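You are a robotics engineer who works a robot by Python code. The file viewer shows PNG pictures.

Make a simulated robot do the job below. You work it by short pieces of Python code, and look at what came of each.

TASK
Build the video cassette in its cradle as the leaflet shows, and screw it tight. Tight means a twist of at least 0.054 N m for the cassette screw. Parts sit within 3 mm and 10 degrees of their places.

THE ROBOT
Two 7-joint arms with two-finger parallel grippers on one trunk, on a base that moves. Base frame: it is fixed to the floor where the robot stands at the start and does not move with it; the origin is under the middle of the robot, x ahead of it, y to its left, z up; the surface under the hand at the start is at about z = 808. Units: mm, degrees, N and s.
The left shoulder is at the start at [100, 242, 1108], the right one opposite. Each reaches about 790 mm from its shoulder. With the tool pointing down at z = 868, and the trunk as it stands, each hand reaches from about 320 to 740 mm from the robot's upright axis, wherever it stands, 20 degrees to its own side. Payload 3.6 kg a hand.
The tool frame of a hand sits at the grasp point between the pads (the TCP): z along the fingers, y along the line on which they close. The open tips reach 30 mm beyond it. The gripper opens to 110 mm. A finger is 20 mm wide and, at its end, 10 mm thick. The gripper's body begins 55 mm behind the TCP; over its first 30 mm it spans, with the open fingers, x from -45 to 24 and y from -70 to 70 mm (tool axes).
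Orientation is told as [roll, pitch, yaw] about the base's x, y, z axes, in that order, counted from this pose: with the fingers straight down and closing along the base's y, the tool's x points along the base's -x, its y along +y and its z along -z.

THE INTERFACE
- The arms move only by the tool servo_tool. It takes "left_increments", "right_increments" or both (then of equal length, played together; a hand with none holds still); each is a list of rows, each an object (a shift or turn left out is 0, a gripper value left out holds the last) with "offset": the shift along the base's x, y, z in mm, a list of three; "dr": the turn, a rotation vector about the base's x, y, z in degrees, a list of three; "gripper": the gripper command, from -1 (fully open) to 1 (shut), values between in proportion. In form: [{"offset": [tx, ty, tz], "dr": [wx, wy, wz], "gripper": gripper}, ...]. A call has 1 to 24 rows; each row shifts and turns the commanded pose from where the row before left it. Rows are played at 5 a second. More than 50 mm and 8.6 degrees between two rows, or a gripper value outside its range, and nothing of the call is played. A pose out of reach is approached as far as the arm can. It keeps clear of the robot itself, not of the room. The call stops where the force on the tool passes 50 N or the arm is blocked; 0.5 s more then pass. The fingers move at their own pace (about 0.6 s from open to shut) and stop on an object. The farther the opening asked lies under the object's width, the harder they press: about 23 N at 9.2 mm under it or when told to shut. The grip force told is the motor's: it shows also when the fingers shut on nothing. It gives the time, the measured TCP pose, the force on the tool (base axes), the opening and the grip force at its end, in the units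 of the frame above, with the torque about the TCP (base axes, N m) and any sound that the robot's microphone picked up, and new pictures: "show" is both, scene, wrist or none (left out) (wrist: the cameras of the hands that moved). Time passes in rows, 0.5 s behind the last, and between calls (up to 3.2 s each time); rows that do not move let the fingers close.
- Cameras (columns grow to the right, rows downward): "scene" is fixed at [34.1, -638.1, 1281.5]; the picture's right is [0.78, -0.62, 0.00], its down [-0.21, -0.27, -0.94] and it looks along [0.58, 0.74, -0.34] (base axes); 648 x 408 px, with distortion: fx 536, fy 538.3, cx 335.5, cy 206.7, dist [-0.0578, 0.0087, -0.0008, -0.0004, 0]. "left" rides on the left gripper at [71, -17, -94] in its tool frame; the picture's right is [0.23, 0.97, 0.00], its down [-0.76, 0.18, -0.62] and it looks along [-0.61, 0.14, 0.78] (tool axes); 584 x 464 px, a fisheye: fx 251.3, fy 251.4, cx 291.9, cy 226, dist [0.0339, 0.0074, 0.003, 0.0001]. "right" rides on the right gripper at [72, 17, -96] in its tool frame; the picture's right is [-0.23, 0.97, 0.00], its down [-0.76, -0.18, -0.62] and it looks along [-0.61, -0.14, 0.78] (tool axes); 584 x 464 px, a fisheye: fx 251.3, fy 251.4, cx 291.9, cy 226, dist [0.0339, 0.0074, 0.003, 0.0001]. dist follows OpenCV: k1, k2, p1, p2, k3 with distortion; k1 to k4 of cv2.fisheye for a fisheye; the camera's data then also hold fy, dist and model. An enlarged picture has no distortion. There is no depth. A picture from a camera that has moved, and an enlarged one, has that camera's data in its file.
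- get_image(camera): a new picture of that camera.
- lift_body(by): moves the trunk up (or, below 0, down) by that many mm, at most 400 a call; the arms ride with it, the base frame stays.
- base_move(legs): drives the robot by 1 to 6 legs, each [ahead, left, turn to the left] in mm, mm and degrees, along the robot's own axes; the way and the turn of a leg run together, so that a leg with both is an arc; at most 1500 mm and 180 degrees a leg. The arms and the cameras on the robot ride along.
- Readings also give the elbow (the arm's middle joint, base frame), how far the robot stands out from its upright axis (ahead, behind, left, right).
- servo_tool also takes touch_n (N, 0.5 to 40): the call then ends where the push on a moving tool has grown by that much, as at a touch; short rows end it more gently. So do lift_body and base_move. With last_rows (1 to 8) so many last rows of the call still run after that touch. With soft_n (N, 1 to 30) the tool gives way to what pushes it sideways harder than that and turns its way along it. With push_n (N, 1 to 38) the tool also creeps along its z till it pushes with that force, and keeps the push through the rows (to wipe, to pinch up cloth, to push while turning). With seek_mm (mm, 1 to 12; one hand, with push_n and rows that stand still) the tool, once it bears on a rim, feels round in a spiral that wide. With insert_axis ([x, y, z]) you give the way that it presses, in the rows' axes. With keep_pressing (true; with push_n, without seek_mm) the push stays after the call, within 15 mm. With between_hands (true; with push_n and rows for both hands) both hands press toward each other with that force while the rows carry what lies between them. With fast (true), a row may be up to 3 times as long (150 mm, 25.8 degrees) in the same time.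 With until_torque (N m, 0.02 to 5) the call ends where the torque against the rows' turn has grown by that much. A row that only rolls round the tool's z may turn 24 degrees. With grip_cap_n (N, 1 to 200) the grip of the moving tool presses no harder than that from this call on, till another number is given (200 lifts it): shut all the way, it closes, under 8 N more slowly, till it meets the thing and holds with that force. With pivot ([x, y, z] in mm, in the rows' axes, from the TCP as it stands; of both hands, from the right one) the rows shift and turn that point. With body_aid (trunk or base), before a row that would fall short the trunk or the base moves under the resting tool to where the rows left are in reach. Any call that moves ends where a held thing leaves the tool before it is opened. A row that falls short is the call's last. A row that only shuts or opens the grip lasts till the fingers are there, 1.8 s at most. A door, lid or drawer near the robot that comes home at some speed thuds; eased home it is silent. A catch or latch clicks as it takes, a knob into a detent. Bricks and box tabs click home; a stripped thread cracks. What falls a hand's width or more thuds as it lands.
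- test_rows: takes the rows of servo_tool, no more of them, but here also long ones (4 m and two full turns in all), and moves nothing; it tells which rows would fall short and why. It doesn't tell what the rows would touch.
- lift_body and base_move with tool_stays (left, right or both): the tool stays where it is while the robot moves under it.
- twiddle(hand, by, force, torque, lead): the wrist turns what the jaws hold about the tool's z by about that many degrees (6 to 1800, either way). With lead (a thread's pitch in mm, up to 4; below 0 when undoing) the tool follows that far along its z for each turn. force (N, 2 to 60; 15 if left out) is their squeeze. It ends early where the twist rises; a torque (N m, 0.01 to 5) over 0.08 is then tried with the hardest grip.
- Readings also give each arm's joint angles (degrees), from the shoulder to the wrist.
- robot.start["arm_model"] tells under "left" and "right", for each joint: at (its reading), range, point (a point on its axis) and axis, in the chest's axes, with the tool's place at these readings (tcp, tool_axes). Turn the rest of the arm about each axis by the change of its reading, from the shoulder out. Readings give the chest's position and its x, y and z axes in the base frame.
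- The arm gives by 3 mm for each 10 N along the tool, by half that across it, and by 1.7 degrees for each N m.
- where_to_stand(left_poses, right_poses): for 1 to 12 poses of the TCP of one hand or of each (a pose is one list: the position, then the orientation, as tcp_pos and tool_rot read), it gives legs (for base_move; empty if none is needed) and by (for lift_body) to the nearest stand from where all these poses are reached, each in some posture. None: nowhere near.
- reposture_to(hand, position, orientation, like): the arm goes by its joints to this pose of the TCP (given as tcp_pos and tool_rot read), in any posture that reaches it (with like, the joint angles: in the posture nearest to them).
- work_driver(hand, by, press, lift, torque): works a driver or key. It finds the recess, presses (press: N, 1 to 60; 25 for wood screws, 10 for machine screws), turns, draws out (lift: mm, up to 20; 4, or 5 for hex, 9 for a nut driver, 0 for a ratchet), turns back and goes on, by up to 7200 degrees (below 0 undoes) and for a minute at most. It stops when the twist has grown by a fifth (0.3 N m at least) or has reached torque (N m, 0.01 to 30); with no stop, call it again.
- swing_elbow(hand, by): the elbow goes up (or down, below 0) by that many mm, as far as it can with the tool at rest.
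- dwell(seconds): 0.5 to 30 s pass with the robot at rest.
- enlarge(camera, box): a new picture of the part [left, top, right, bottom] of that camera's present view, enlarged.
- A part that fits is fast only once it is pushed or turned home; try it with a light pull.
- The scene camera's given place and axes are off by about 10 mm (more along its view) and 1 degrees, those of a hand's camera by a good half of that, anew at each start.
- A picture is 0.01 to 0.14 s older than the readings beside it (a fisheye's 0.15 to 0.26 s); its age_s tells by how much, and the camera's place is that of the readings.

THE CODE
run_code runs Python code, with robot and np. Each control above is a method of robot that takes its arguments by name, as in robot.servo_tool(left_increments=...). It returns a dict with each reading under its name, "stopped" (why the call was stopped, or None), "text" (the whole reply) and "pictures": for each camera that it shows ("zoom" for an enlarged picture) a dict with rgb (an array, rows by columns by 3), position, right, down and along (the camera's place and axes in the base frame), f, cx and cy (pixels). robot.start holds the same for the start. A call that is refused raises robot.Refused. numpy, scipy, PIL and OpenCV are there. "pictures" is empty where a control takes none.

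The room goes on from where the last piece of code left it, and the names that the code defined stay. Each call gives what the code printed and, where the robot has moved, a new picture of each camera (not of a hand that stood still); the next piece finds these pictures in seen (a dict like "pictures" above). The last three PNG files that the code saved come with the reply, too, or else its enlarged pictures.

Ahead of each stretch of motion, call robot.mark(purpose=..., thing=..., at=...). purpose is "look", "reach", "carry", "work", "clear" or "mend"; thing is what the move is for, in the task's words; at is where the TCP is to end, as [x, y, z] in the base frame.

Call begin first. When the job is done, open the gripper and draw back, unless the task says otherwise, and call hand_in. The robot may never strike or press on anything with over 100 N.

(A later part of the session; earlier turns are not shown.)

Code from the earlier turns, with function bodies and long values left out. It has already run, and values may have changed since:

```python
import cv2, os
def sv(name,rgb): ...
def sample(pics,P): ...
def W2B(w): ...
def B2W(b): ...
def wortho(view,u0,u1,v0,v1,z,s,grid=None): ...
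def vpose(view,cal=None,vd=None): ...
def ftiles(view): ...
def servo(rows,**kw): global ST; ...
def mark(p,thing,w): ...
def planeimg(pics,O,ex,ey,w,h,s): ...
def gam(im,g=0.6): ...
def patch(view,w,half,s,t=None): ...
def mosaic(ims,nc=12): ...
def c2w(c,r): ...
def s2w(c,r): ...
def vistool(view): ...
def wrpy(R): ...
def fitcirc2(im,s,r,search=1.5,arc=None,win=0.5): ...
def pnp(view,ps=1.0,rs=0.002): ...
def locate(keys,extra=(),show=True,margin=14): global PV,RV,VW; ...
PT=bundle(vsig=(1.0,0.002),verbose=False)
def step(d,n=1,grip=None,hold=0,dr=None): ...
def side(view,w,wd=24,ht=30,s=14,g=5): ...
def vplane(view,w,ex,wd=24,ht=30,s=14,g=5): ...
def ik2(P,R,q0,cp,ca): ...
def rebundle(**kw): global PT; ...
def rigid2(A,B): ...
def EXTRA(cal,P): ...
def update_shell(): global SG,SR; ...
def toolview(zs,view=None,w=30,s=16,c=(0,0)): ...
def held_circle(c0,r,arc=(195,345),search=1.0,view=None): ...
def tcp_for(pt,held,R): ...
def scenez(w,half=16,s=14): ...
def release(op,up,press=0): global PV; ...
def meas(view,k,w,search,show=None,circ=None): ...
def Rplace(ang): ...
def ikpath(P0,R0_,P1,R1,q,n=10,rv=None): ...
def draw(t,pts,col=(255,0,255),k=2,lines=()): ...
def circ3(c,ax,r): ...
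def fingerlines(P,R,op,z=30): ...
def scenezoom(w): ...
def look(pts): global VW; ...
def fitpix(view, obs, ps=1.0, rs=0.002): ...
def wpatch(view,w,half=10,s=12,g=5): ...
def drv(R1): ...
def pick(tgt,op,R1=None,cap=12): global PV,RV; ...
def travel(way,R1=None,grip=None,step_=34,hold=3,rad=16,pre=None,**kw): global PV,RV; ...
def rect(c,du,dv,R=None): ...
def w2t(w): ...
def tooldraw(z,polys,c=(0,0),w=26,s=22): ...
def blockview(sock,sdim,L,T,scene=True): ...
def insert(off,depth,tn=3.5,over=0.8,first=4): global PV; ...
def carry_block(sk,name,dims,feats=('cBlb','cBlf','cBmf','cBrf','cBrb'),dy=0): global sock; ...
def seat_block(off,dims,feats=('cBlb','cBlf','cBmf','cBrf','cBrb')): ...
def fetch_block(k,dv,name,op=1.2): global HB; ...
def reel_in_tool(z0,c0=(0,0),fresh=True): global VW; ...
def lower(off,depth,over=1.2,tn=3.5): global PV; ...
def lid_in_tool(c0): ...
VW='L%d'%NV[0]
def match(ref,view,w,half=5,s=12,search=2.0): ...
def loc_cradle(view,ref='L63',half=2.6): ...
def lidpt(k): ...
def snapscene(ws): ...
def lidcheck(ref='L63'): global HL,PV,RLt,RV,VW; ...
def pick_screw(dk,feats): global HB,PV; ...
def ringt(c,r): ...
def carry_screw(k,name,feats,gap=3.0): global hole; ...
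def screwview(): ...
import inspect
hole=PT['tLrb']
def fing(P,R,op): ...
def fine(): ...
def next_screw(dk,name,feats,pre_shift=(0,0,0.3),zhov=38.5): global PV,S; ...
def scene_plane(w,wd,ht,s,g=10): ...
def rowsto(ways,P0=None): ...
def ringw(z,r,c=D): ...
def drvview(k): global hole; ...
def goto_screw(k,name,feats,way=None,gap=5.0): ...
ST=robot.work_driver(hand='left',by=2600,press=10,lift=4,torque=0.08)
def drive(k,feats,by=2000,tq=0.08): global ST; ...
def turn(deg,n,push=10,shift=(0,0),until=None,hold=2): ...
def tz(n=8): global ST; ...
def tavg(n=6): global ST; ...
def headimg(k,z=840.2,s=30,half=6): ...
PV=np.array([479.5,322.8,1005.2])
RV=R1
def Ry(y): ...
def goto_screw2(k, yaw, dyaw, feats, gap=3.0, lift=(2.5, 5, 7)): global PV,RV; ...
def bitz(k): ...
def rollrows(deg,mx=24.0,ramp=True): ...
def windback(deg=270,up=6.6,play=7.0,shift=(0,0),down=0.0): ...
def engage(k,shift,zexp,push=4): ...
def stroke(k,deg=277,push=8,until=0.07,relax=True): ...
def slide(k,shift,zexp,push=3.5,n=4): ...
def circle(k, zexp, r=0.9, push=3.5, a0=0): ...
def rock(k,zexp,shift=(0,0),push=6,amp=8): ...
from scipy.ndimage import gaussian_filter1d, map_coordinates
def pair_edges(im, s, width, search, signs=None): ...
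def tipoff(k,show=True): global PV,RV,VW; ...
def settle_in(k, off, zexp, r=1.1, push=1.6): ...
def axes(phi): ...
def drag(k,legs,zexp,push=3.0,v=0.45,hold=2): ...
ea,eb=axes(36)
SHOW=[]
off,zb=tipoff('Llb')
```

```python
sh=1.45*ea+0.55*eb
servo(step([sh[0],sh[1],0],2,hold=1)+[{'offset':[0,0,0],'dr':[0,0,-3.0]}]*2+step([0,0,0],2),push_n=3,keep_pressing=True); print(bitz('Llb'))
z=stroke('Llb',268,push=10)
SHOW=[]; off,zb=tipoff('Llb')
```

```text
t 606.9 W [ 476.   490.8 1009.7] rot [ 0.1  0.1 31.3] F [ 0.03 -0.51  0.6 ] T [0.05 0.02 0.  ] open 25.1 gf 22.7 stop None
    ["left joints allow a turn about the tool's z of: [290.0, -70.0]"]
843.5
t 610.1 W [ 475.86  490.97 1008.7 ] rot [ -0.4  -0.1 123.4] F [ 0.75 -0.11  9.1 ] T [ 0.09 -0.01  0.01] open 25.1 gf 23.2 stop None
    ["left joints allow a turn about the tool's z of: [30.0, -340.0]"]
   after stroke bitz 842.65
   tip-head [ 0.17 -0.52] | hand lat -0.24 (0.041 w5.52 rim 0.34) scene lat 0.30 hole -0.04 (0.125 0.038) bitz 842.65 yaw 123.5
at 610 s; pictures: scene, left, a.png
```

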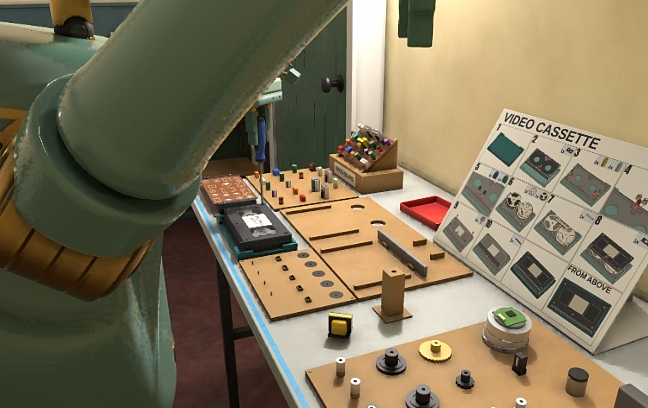

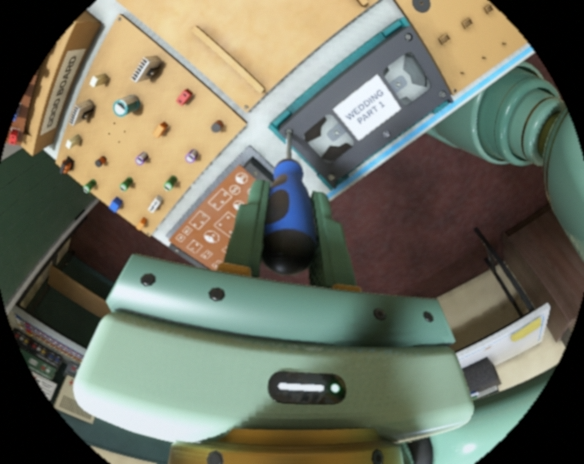

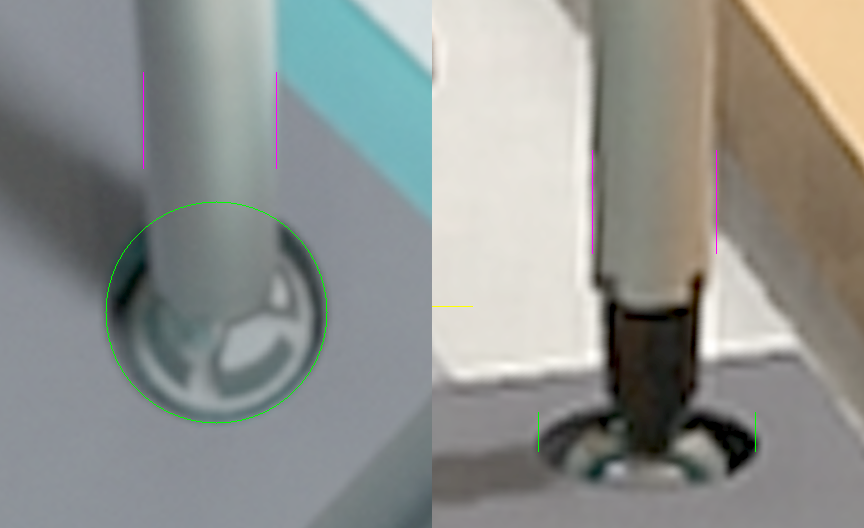

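```python
src=inspect.getsource(tipoff)
src=src.replace("l_h,sc_h,w_h=pair_edges(sh,s,5.0*scale,3.5); l_h/=scale",
"q=PV+B2W(RV@np.array([0.0,0.0,171.2-zs])); l0=float((q-rc)[:2]@lat)+LB[0]; sh=strip(rc+l0*scale*np.r_[lat,0],(-10,-6),8); l_h,sc_h,w_h=pair_edges(sh,s,5.0*scale+0.1,0.7); dl=l_h/scale; l_h=dl+l0; print('   shaft vs model %.2f'%(dl+LB[0]))")
LB=[0.0]
exec(src)
SHOW=[]; off,zb=tipoff('Llb')
windback(up=5.8,play=2.0,shift=(0.3,0.6))
off,zb=tipoff('Llb')
```

```text
shaft vs model -0.13
   tip-head [ 0.18 -0.49] | hand lat -0.21 (0.043 w5.47 rim 0.34) scene lat 0.30 hole -0.04 (0.124 0.039) bitz 842.65 yaw 123.5
t 613.8 W [ 478.91  491.16 1010.7 ] rot [ 0.2  0.1 35.2] F [ 0.02  0.32 -1.4 ] T [ 0.    0.   -0.03] open 25.1 gf 23.2 stop None
    ["left joints allow a turn about the tool's z of: [300.0, -70.0]"]
   shaft vs model -0.25
   tip-head [0.52 0.81] | hand lat -0.15 (0.020 w5.47 rim 0.28) scene lat 0.30 hole -0.08 (0.135 0.039) bitz 844.80 yaw 35.2
at 614 s; pictures: scene, left, a.png
```

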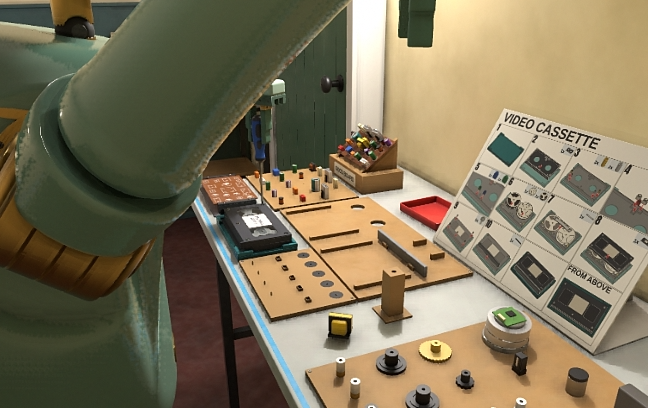

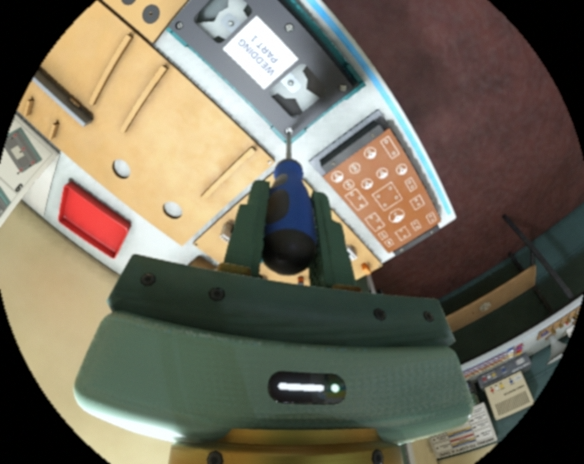

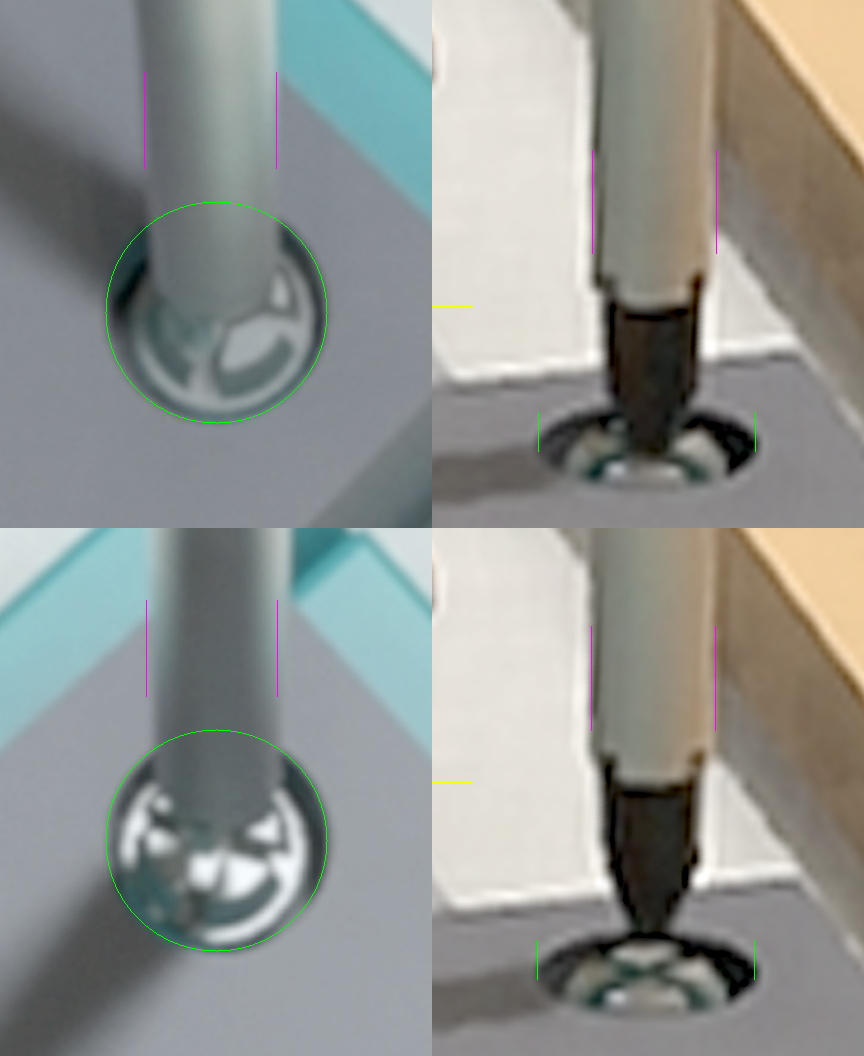

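```python
rows=step([-0.2,-0.1,-1.0],1,dr=[0,0,-3.8])+step([-0.25,-0.2,0],2,hold=4)
servo(rows,push_n=4,keep_pressing=True)
SHOW=[]; off,zb=tipoff('Llb')
```

```text
t 615.4 W [ 478.5   491.15 1006.8 ] rot [ 0.2  0.  31.4] F [ 0.32 -0.02  3.6 ] T [-0.02  0.01  0.03] open 25.1 gf 22.7 stop None
    ["left joints allow a turn about the tool's z of: [300.0, -70.0]"]
   shaft vs model -0.22
   tip-head [-0.51  0.19] | hand lat -0.49 (0.018 w5.46 rim 0.28) scene lat -0.54 hole -0.02 (0.095 0.039) bitz 842.65 yaw 31.5
at 615 s; pictures: scene, left, a.png
```

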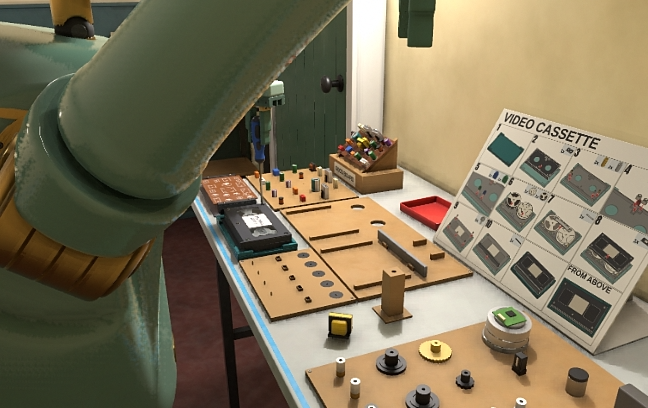

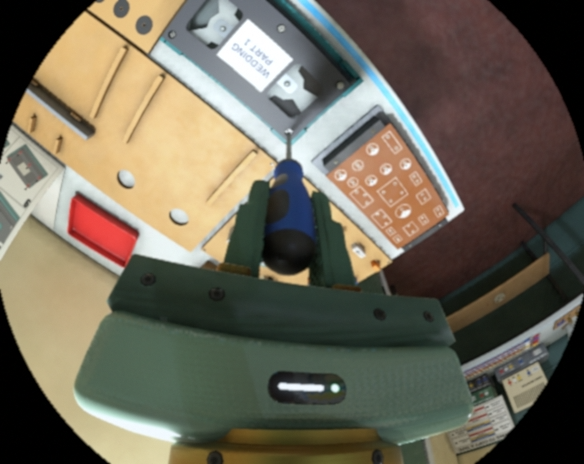

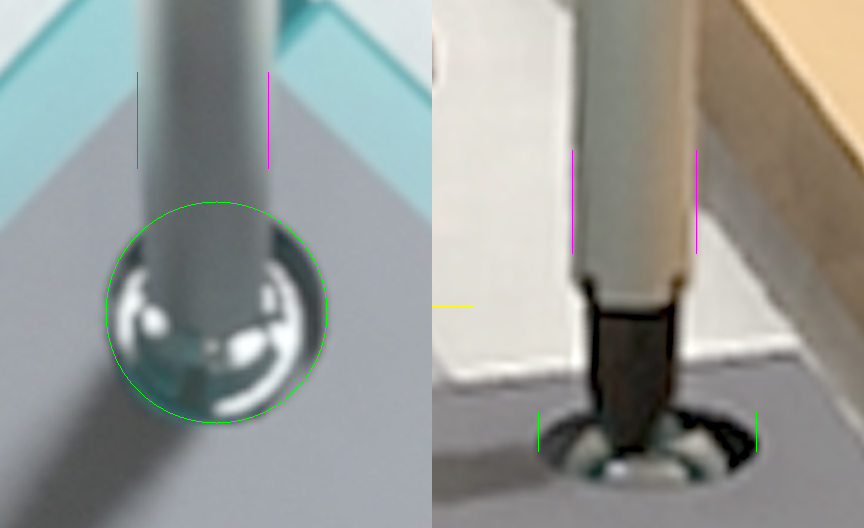

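```python
ok=drag('Llb',[np.array([1.8,-0.2])],840.35,push=3.0)
SHOW=[]; off,zb=tipoff('Llb')
```

```text
t 617.0 W [ 478.49  491.98 1008.6 ] rot [ 0.4  0.4 31.5] F [-0.75  0.11  2.8 ] T [0.03 0.16 0.02] open 25.1 gf 23.0 stop None
    ["left joints allow a turn about the tool's z of: [300.0, -70.0]"]
   drag bitz 842.7 840.35
   shaft vs model -0.18
   tip-head [-0.01 -0.19] | hand lat 0.13 (0.019 w5.46 rim 0.27) scene lat 0.04 hole 0.00 (0.121 0.041) bitz 842.70 yaw 31.5
at 617 s; pictures: scene, a.png
```

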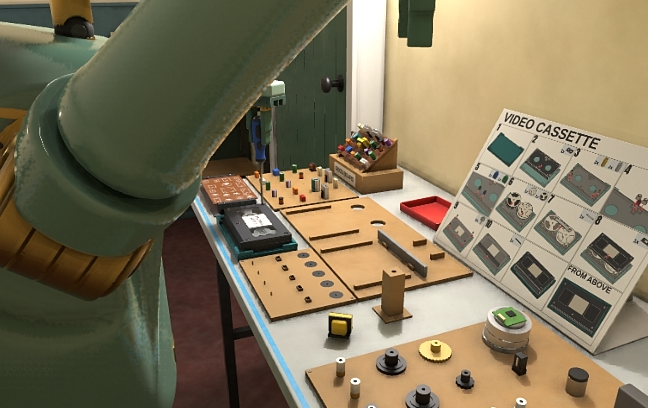

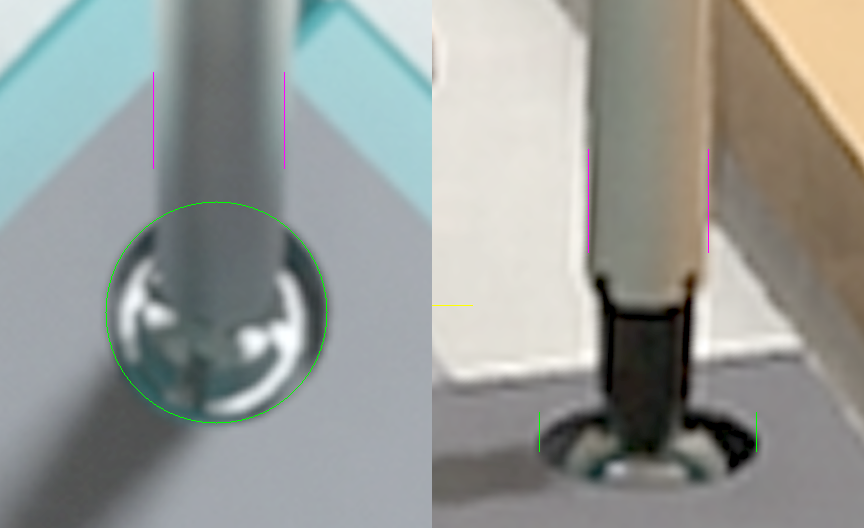

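```python
servo(step([-0.8,0.1,0],1),push_n=8,keep_pressing=True)
z=stroke('Llb',274,push=10)
SHOW=[]; off,zb=tipoff('Llb')
```

```text
t 617.5 W [ 478.14  490.54 1007.8 ] rot [ 0.2  0.1 31.5] F [ 0.44 -0.09  4.1 ] T [-0.06 -0.01 -0.01] open 25.1 gf 22.4 stop None
    ["left joints allow a turn about the tool's z of: [290.0, -70.0]"]
t 620.7 W [ 477.04  491.18 1008.2 ] rot [ -0.1   0.3 117.9] F [1.08 1.01 7.6 ] T [ 0.06 -0.05 -0.01] open 25.1 gf 22.7 stop None
    ["left joints allow a turn about the tool's z of: [20.0, -340.0]"]
   after stroke bitz 842.25
   shaft vs model 0.22
   tip-head [ 0.49 -0.02] | hand lat 0.37 (0.049 w5.49 rim 0.32) scene lat 0.48 hole 0.00 (0.094 0.036) bitz 842.25 yaw 117.8
at 621 s; pictures: scene, left, a.png
```

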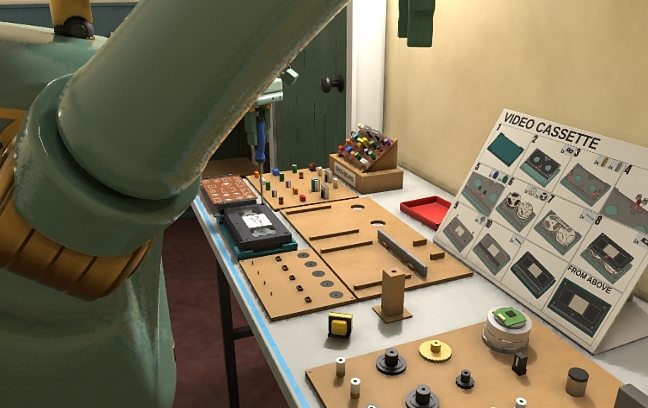

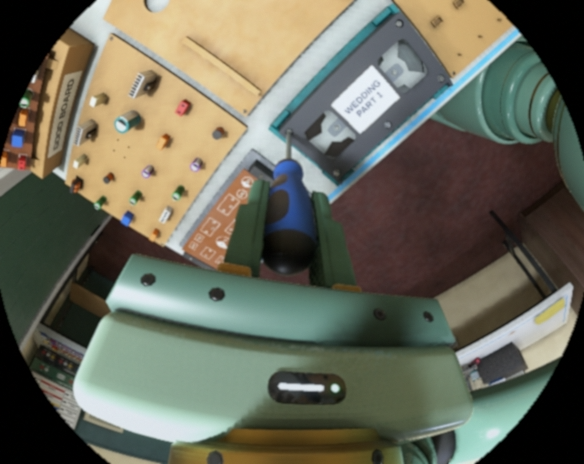

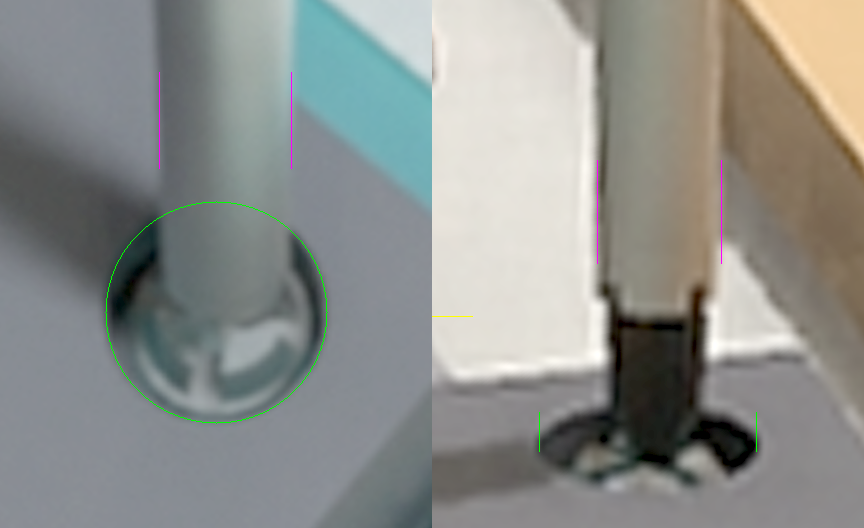

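```python
windback(deg=180,up=6.3,play=0.0,shift=(0.2,0.0))
SHOW=[]; off,zb=tipoff('Llb')
def slotview(k,z):
    h=PT['t'+k]; a=gam(wortho(VW,h[0]-7,h[0]+7,h[1]-7,h[1]+7,z,40),0.6)
    sv('b.png',np.hstack([a[:560],scenez(h+[0,0,1.5],half=7,s=40)[:560]]))
slotview('Llb',836.8)
```

```text
t 623.7 W [ 476.67  489.84 1010.3 ] rot [  0.4   0.  -62.5] F [-0.14 -0.66 -0.1 ] T [0.01 0.   0.01] open 25.1 gf 22.6 stop None
    ["left joints allow a turn about the tool's z of: [200.0, -160.0]"]
   shaft vs model 0.02
   tip-head [-0.02 -0.48] | hand lat 0.34 (0.036 w5.62 rim 0.21) scene lat 0.10 hole -0.04 (0.139 0.040) bitz 844.65 yaw -62.5
at 624 s; pictures: scene, left, a.png, b.png
```

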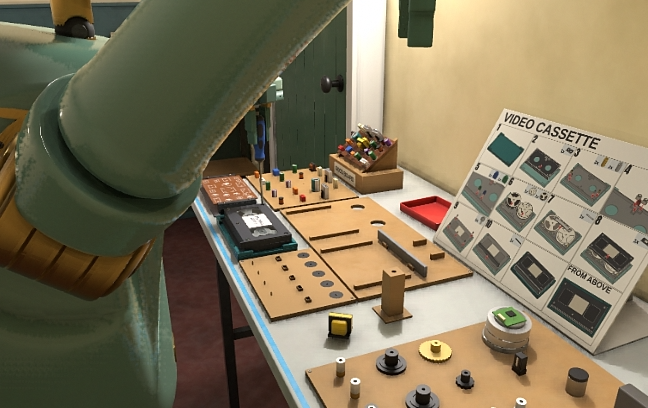

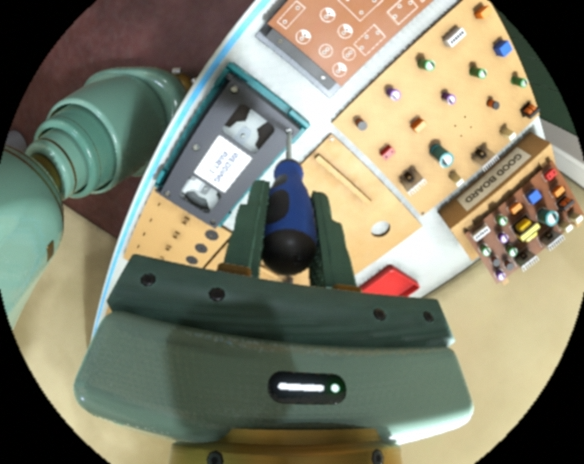

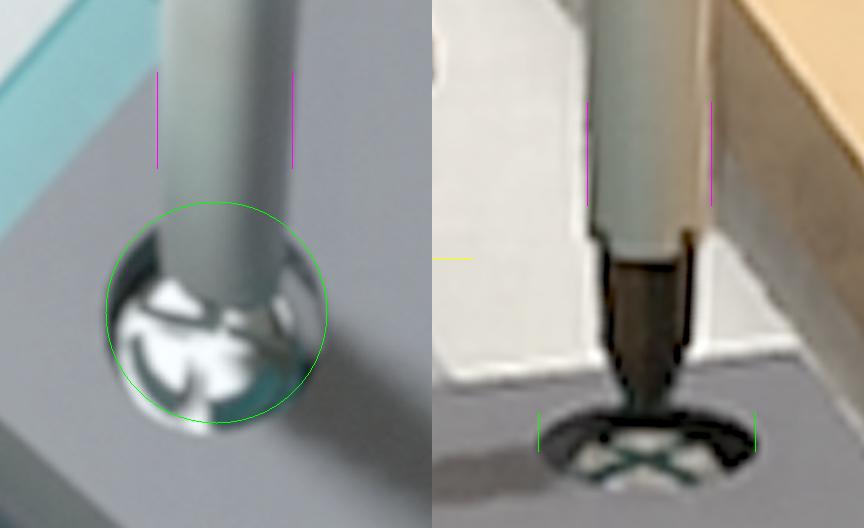

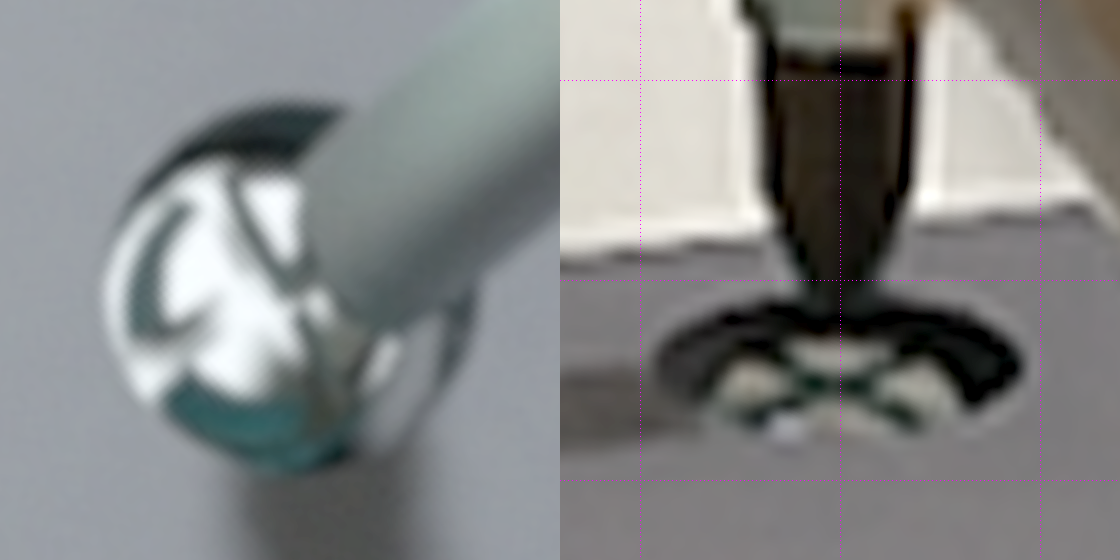

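```python
servo(step([-0.1,0.3,-1.2],1,dr=[0,0,4.0],hold=1))
t0=ST['time']
servo(step([0,0,0],2),push_n=10,seek_mm=2.0)
print('dt',ST['time']-t0)
SHOW=[]; off,zb=tipoff('Llb')
```

```text
t 624.2 W [ 476.75  491.51 1008.8 ] rot [  0.3   0.  -58.5] F [-0.52  0.38 -0.4 ] T [0.04 0.01 0.02] open 25.1 gf 23.4 stop None
    ["left joints allow a turn about the tool's z of: [210.0, -160.0]"]
t 641.5 W [ 477.01  488.17 1004.4 ] rot [  0.9   0.1 -59.1] F [1.05 1.11 6.8 ] T [ 0.14 -0.2   0.01] open 25.1 gf 23.1 stop None
    ["left joints allow a turn about the tool's z of: [210.0, -160.0]", 'the left tool went since the first touch: [-1.8, -1.6, -0.6]']
dt 17.299999999999955
   shaft vs model -0.24
   tip-head [-0.22  0.18] | hand lat 0.02 (0.029 w5.62 rim 0.17) scene lat -0.26 hole -0.18 (0.146 0.049) bitz 840.00 yaw -58.9
at 642 s; pictures: scene, left, a.png
```

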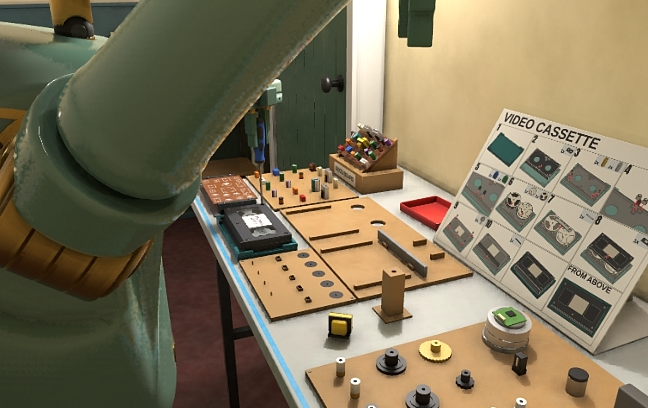

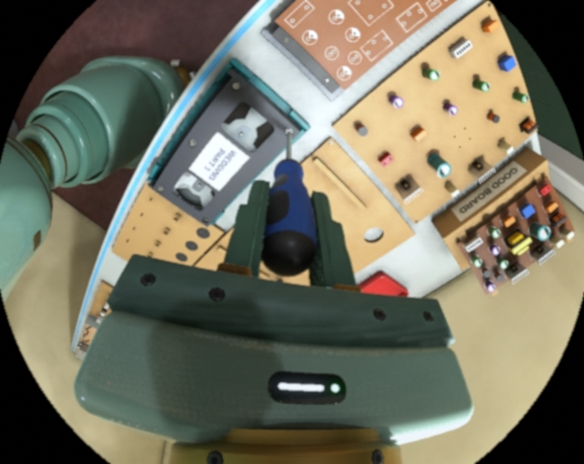

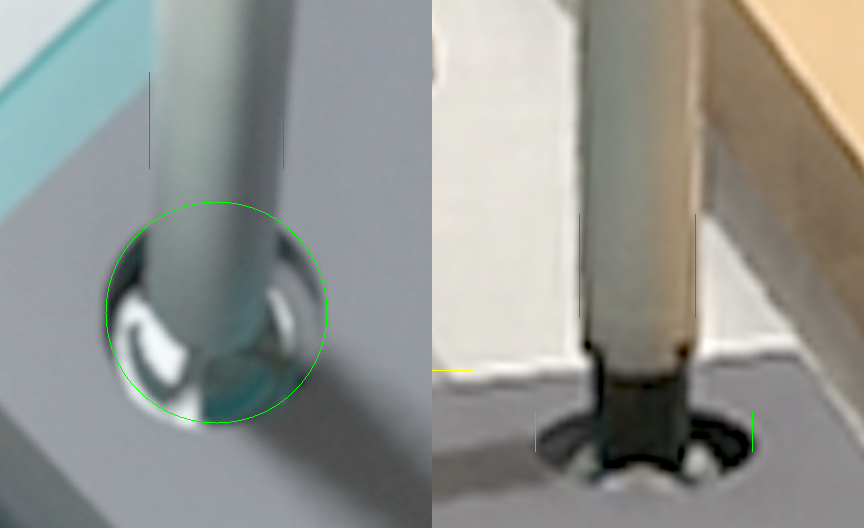

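```python
servo(step(B2W([1.6,1.4,0]),2,hold=2),push_n=10,keep_pressing=True)
def slowturn(deg,per=2.0,until=0.03,push=10):
    n=int(round(deg/per)); t0=ST['time']; y0=ST['left_tool_rot'][2]
    servo([{'offset':[0,0,0],'dr':[0,0,-per]} for _ in range(n)],push_n=push,keep_pressing=True,until_torque=until)
    dy=(y0-ST['left_tool_rot'][2])%360; print('   turned %.1f in %.1f s, Tz %.2f'%(dy,ST['time']-t0,ST['left_torque'][2])); return ST['stopped'] is not None,dy
for i in range(3):
    st,dy=slowturn(60,per=2.5,until=0.035)
    if st: break
SHOW=[]; off,zb=tipoff('Llb')
```

```text
t 642.6 W [ 477.36  490.75 1004.9 ] rot [  0.   -0.1 -58.5] F [ 0.88 -0.59 10.6 ] T [-0.11  0.   -0.02] open 25.1 gf 23.0 stop None
    ["left joints allow a turn about the tool's z of: [200.0, -160.0]"]
t 647.7 W [ 475.17  491.2  1004.3 ] rot [   0.2    0.3 -118.2] F [-0.72 -0.4   9.1 ] T [-0.03  0.1   0.03] open 25.1 gf 22.5 stop None
    ["left joints allow a turn about the tool's z of: [140.0, -220.0]"]
   turned 59.7 in 5.1 s, Tz 0.03
t 653.8 W [ 475.41  493.02 1004.  ] rot [  0.3   0.3 181.7] F [0.19 0.46 8.1 ] T [0.04 0.   0.07] open 25.1 gf 22.8 stop None
    ["left joints allow a turn about the tool's z of: [80.0, -280.0]"]
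   turned 60.1 in 6.1 s, Tz 0.07
t 658.6 W [ 475.17  489.65 1003.7 ] rot [ -0.3   0.2 156.5] F [-0.55 -0.66  1.6 ] T [0.05 0.03 0.04] open 25.1 gf 23.1 stop stopped in row 11 (left hand): the torque grew by the amount asked; the commanded pose is now the measured one
    ["left joints allow a turn about the tool's z of: [60.0, -310.0]", 'stopped in row 11 (left hand): the torque grew by the amount asked; the commanded pose is now the measured one']
   turned 25.2 in 4.8 s, Tz 0.04
   shaft vs model -0.02
   tip-head [-0.07  0.11] | hand lat 0.09 (0.063 w5.80 rim 0.29) scene lat -0.10 hole -0.20 (0.144 0.045) bitz 840.05 yaw 156.5
at 659 s; pictures: scene, left, a.png
```

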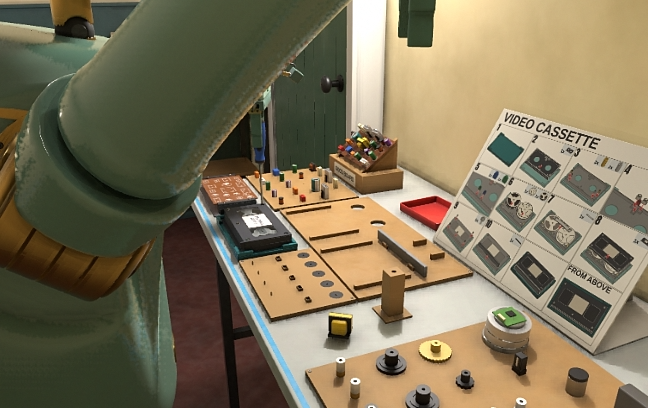

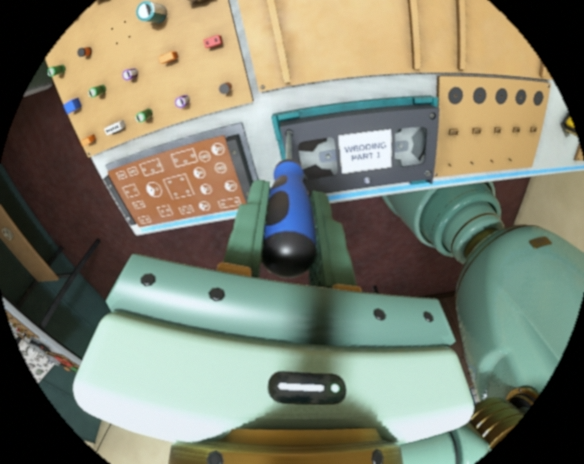

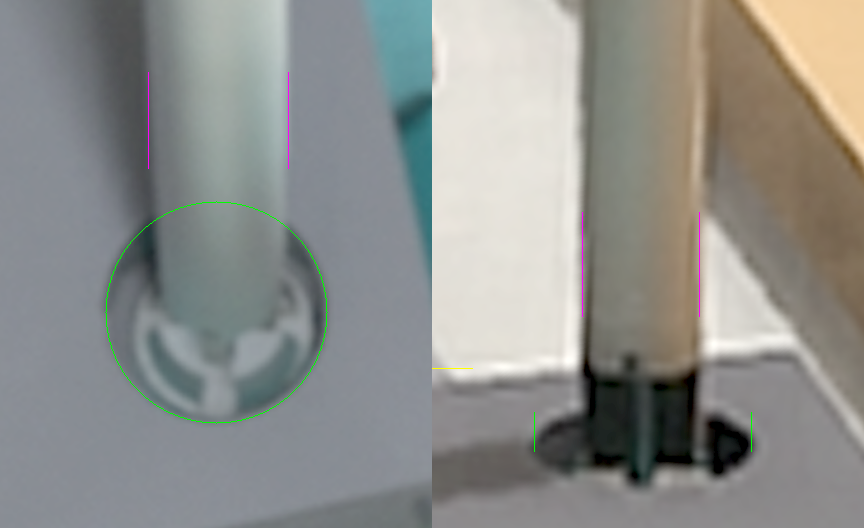

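```python
servo([{'offset':[0,0,0],'dr':[0,0,2.5]}]+step([0,0,0],4),push_n=11,keep_pressing=True)
print(bitz('Llb'))
st,dy=slowturn(48,per=2.0,until=0.07,push=11)
SHOW=[]; off,zb=tipoff('Llb')
```

```text
t 659.9 W [ 474.95  489.69 1003.6 ] rot [ -0.3   0.3 158.9] F [ 0.04 -1.33  8.6 ] T [-0.02  0.07 -0.03] open 25.1 gf 23.3 stop None
    ["left joints allow a turn about the tool's z of: [60.0, -300.0]"]
840.05
t 662.3 W [ 475.53  491.81 1003.8 ] rot [ -0.2   0.4 150.8] F [ 0.41 -1.55 -0.3 ] T [-0.05 -0.12  0.01] open 25.1 gf 23.5 stop stopped in row 6 (left hand): the torque grew by the amount asked; the commanded pose is now the measured one
    ["left joints allow a turn about the tool's z of: [50.0, -310.0]", 'stopped in row 6 (left hand): the torque grew by the amount asked; the commanded pose is now the measured one']
   turned 8.1 in 2.4 s, Tz 0.01
   shaft vs model -0.32
   tip-head [-0.11  0.15] | hand lat 0.11 (0.061 w5.64 rim 0.29) scene lat -0.14 hole -0.24 (0.144 0.040) bitz 839.95 yaw 150.8
at 662 s; pictures: scene, left, a.png
```

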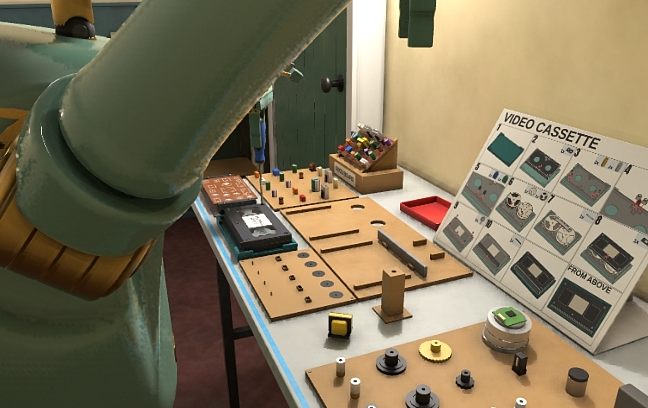

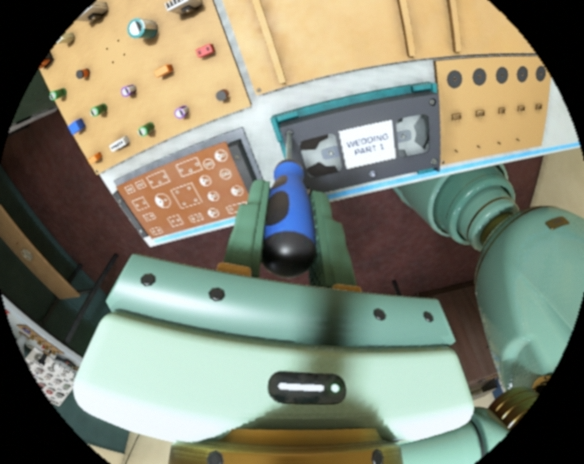

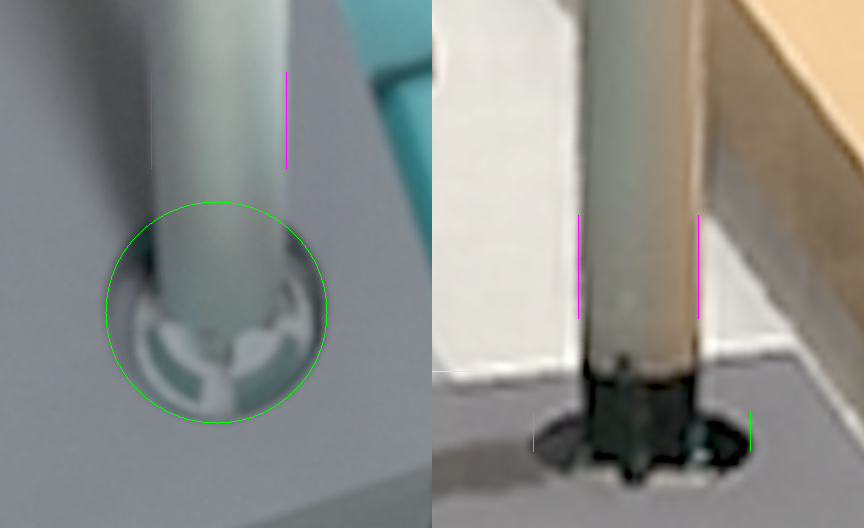

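```python
servo(step([0,0,0],4),push_n=11,keep_pressing=True)
st,dy=slowturn(20,per=1.0,until=0.075,push=11)
SHOW=[]; off,zb=tipoff('Llb')
```

```text
t 663.3 W [ 475.39  491.57 1003.8 ] rot [ -0.3   0.5 150.8] F [ 0.01 -0.41 11.5 ] T [-0.06  0.05  0.01] open 25.1 gf 22.6 stop None
    ["left joints allow a turn about the tool's z of: [50.0, -310.0]"]
t 671.4 W [ 475.55  492.13 1003.5 ] rot [ -0.3   0.2 130.7] F [-0.44  0.09 10.7 ] T [0.01 0.01 0.06] open 25.1 gf 22.7 stop None
    ["left joints allow a turn about the tool's z of: [30.0, -330.0]"]
   turned 20.1 in 8.1 s, Tz 0.06
   shaft vs model -0.47
   tip-head [-0.09 -0.02] | hand lat -0.07 (0.039 w5.64 rim 0.27) scene lat -0.08 hole -0.26 (0.154 0.046) bitz 839.80 yaw 130.8
at 671 s; pictures: scene, left, a.png
```

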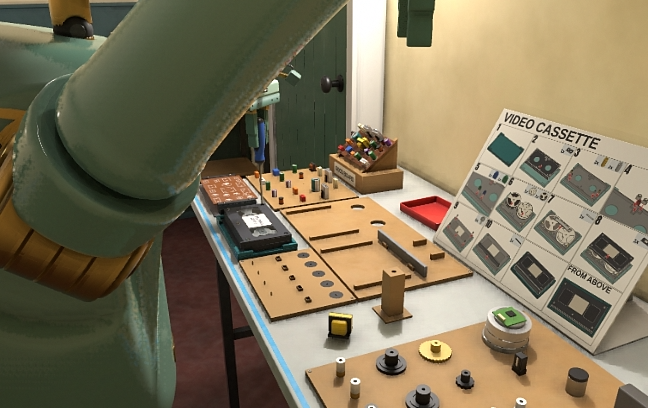

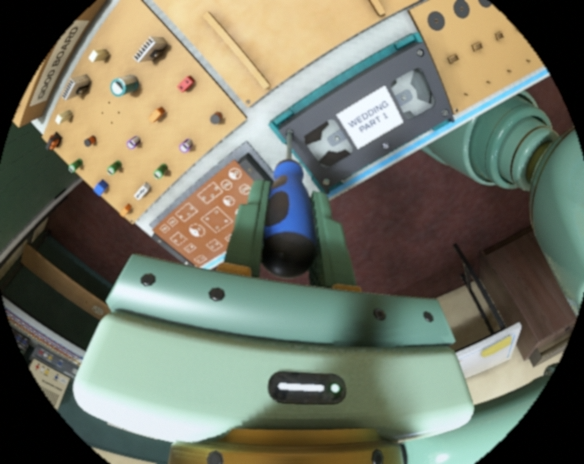

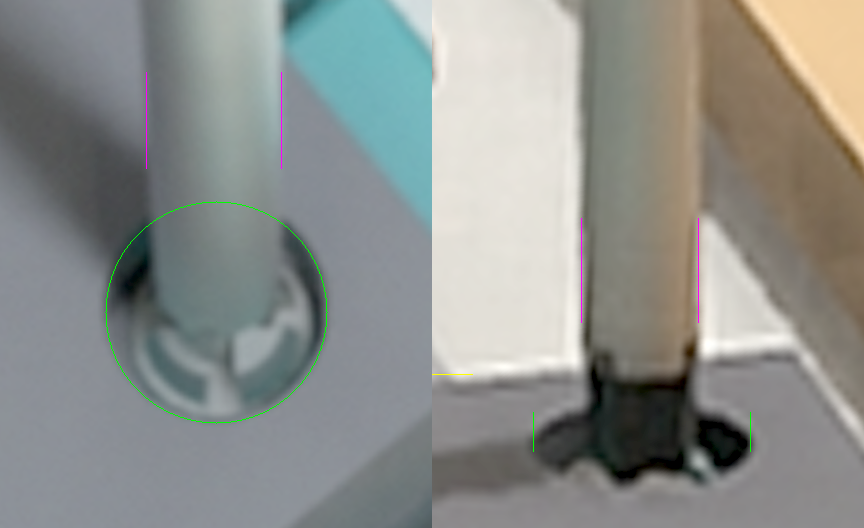

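```python
def sampleturn(n,per=1.5,push=11):
    global ST
    T=[]
    for i in range(n):
        ST=robot.servo_tool(left_increments=[{'offset':[0,0,0],'dr':[0,0,-per]}],push_n=push,keep_pressing=True); T.append(ST['left_torque'][2])
        if 'sound' in ST['text'] or 'crack' in ST['text']: print(ST['text'])
    print('   Tz',T,'mean %.3f +- %.3f'%(np.mean(T),0.02/np.sqrt(n)),'t',ST['time'],ST["left joints allow a turn about the tool's z of"]); return np.mean(T)
sampleturn(12)
SHOW=[]; off,zb=tipoff('Llb')
```

```text
Tz [0.11, 0.08, 0.08, 0.06, 0.03, 0.06, 0.1, 0.07, 0.07, 0.1, 0.09, 0.1] mean 0.079 +- 0.006 t 678.5 [20.0, -350.0]
   shaft vs model -0.31
   tip-head [0.02 0.07] | hand lat 0.05 (0.044 w5.49 rim 0.25) scene lat 0.00 hole -0.34 (0.144 0.054) bitz 839.80 yaw 113.0
at 679 s; pictures: scene, left, a.png
```

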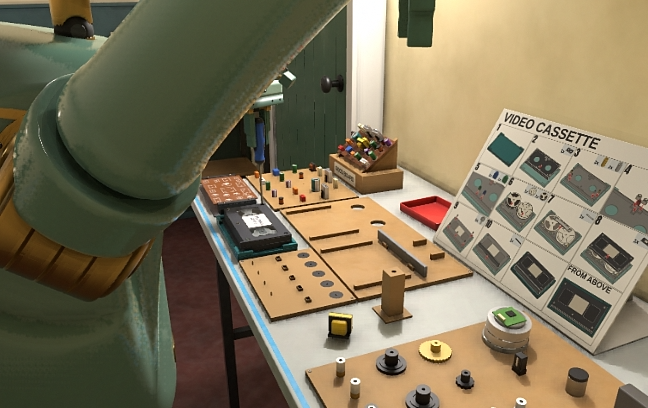

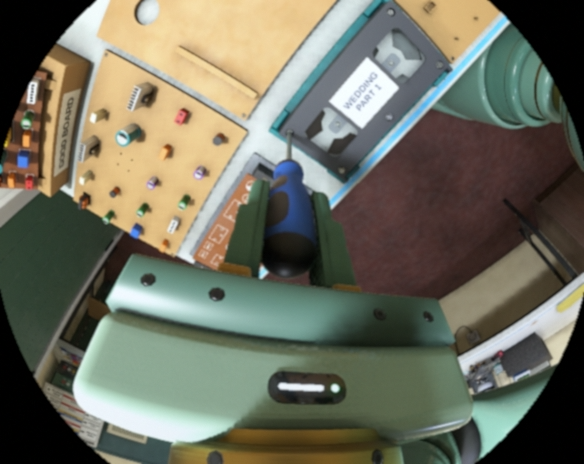

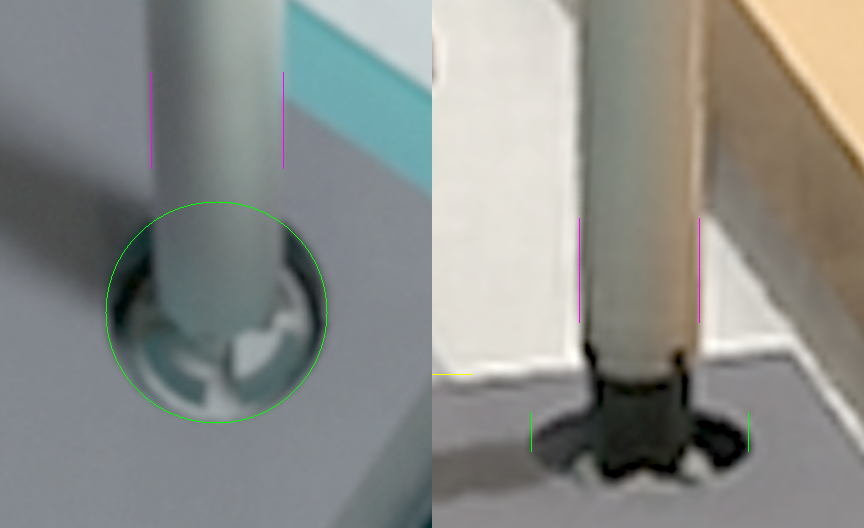

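```python
src=inspect.getsource(tipoff) if False else src
src=src.replace("l_h=dl+l0;","l_h=0.5*(dl+0.2)+l0;"); exec(src)
def hop(k0,k1,dyaw,net,shift=(0,0),name='screwdriver'):
    global hole
    d=PT['t'+k1]-PT['t'+k0]+[shift[0],shift[1],0]; hole=PT['t'+k1]
    mark('carry',name,hole*[1,1,0]+[0,0,1011])
    rows=[{'offset':[0,0,3.0],'dr':[0,0,4.0]}]+step([0,0,5],1)+step([0,0,net+4-8],1)
    dy=dyaw-4.0; n=int(max(np.ceil(abs(dy)/19),6)); w=np.sin(np.linspace(0,np.pi,n+2)[1:-1])**0.5; w/=w.sum()
    for a in w: rows+=step(d*a,1,dr=[0,0,dy*a])
    rows+=step([0,0,-2.5],1)+step([0,0,-1.5],1,hold=3)
    tr=robot.test_rows(left_increments=rows)['text']; assert 'every row' in tr,tr
    servo(rows,fast=True)
y=ST['left_tool_rot'][2]+14.9-360; print(y)
hop('Llb','Llf',2.3-y,11.0,shift=(0.8,0))
SHOW=[]; off,zb=tipoff('Llf'); slotview('Llf',840.2)
```

```text
-247.0
t 682.8 W [ 401.71  492.35 1009.5 ] rot [-0.1  0.3  1.7] F [ 0.52  0.76 -0.9 ] T [-0.01  0.02  0.02] open 25.1 gf 22.8 stop None
    ["left joints allow a turn about the tool's z of: [240.0, -160.0]"]
   shaft vs model -0.45
   tip-head [-0.88  0.41] | hand lat -0.59 (0.043 w5.48 rim 0.34) scene lat -0.94 hole -0.52 (0.096 0.102) bitz 846.95 yaw 1.7
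at 683 s; pictures: scene, left, a.png, b.png
```

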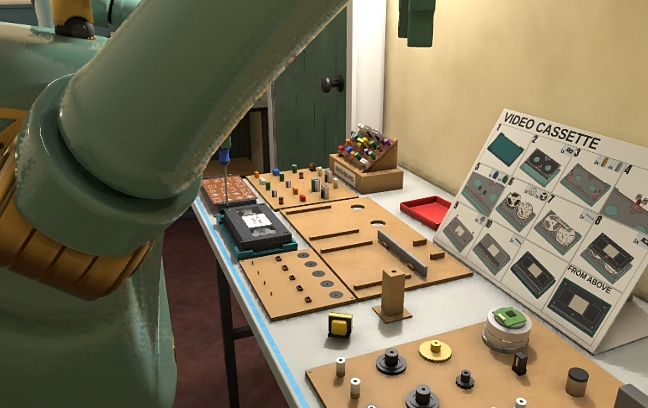

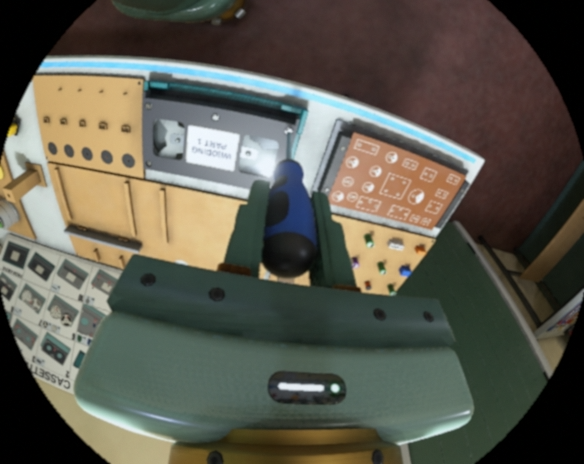

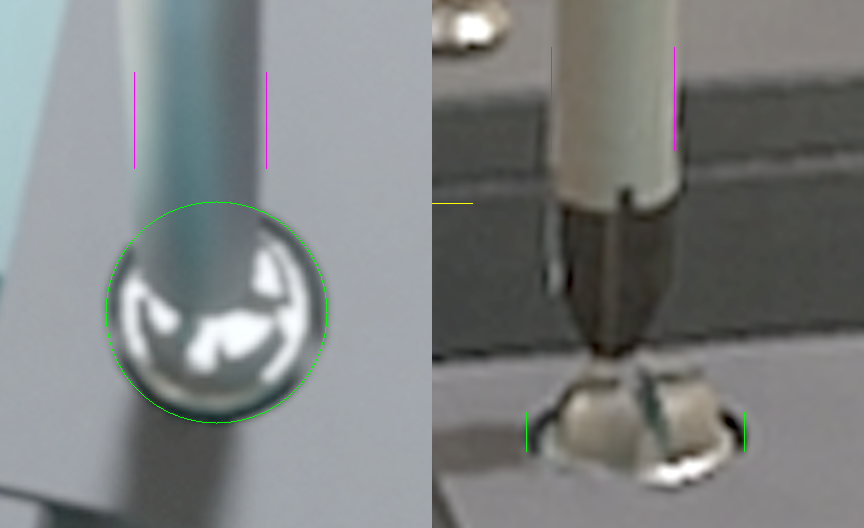

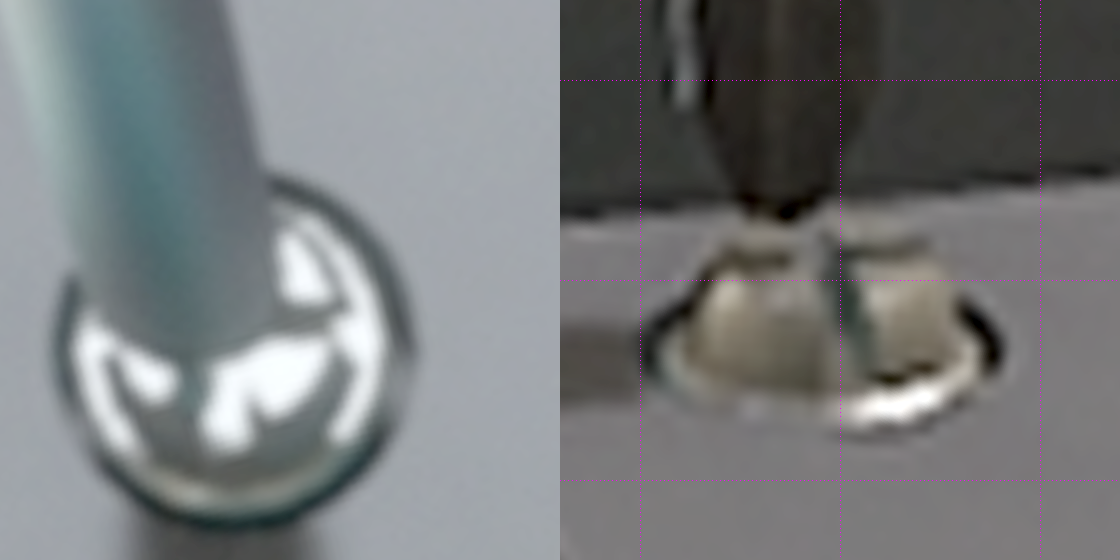

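```python
src=src.replace("l_h=0.5*(dl+0.2)+l0;","l_h=dl+0.08+l0;"); exec(src); LB=[-0.25]
def setin(k,off,dyaw=0.0,push=5,gain=0.75,drop=1.0):
    servo(step([-off[0]*gain,-off[1]*gain,0],1,dr=[0,0,dyaw])+step([0,0,-drop],1,hold=4),push_n=push,keep_pressing=True)
    return tipoff(k)
def room(): return ST["left joints allow a turn about the tool's z of"][0]
SHOW=[]
off,zb=setin('Llf',np.array([-0.83,0.7]))
if np.linalg.norm(off)<0.9:
    z=stroke('Llf',232,push=9); off,zb=tipoff('Llf')
```

```text
t 684.2 W [ 401.84  491.45 1007.9 ] rot [-0.1  0.5  1.7] F [-0.03  0.1   3.2 ] T [0.02 0.14 0.  ] open 25.1 gf 22.9 stop None
    ["left joints allow a turn about the tool's z of: [240.0, -160.0]"]
   shaft vs model -0.34
   tip-head [-0.55  0.22] | hand lat -0.34 (0.044 w5.64 rim 0.34) scene lat -0.58 hole -0.52 (0.096 0.117) bitz 845.60 yaw 1.7
t 687.0 W [ 400.66  492.79 1007.7 ] rot [  0.    0.4 129.8] F [-0.5  -0.44  9.8 ] T [-0.05  0.13  0.  ] open 25.1 gf 23.5 stop None
    ["left joints allow a turn about the tool's z of: [0.0, -360.0]"]
   after stroke bitz 844.75
   shaft vs model -0.30
   tip-head [ 0.95 -0.7 ] | hand lat 0.03 (0.039 w5.63 rim 0.35) scene lat 1.06 hole -0.60 (0.112 0.102) bitz 844.80 yaw 129.9
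at 687 s; pictures: scene, left, a.png
```

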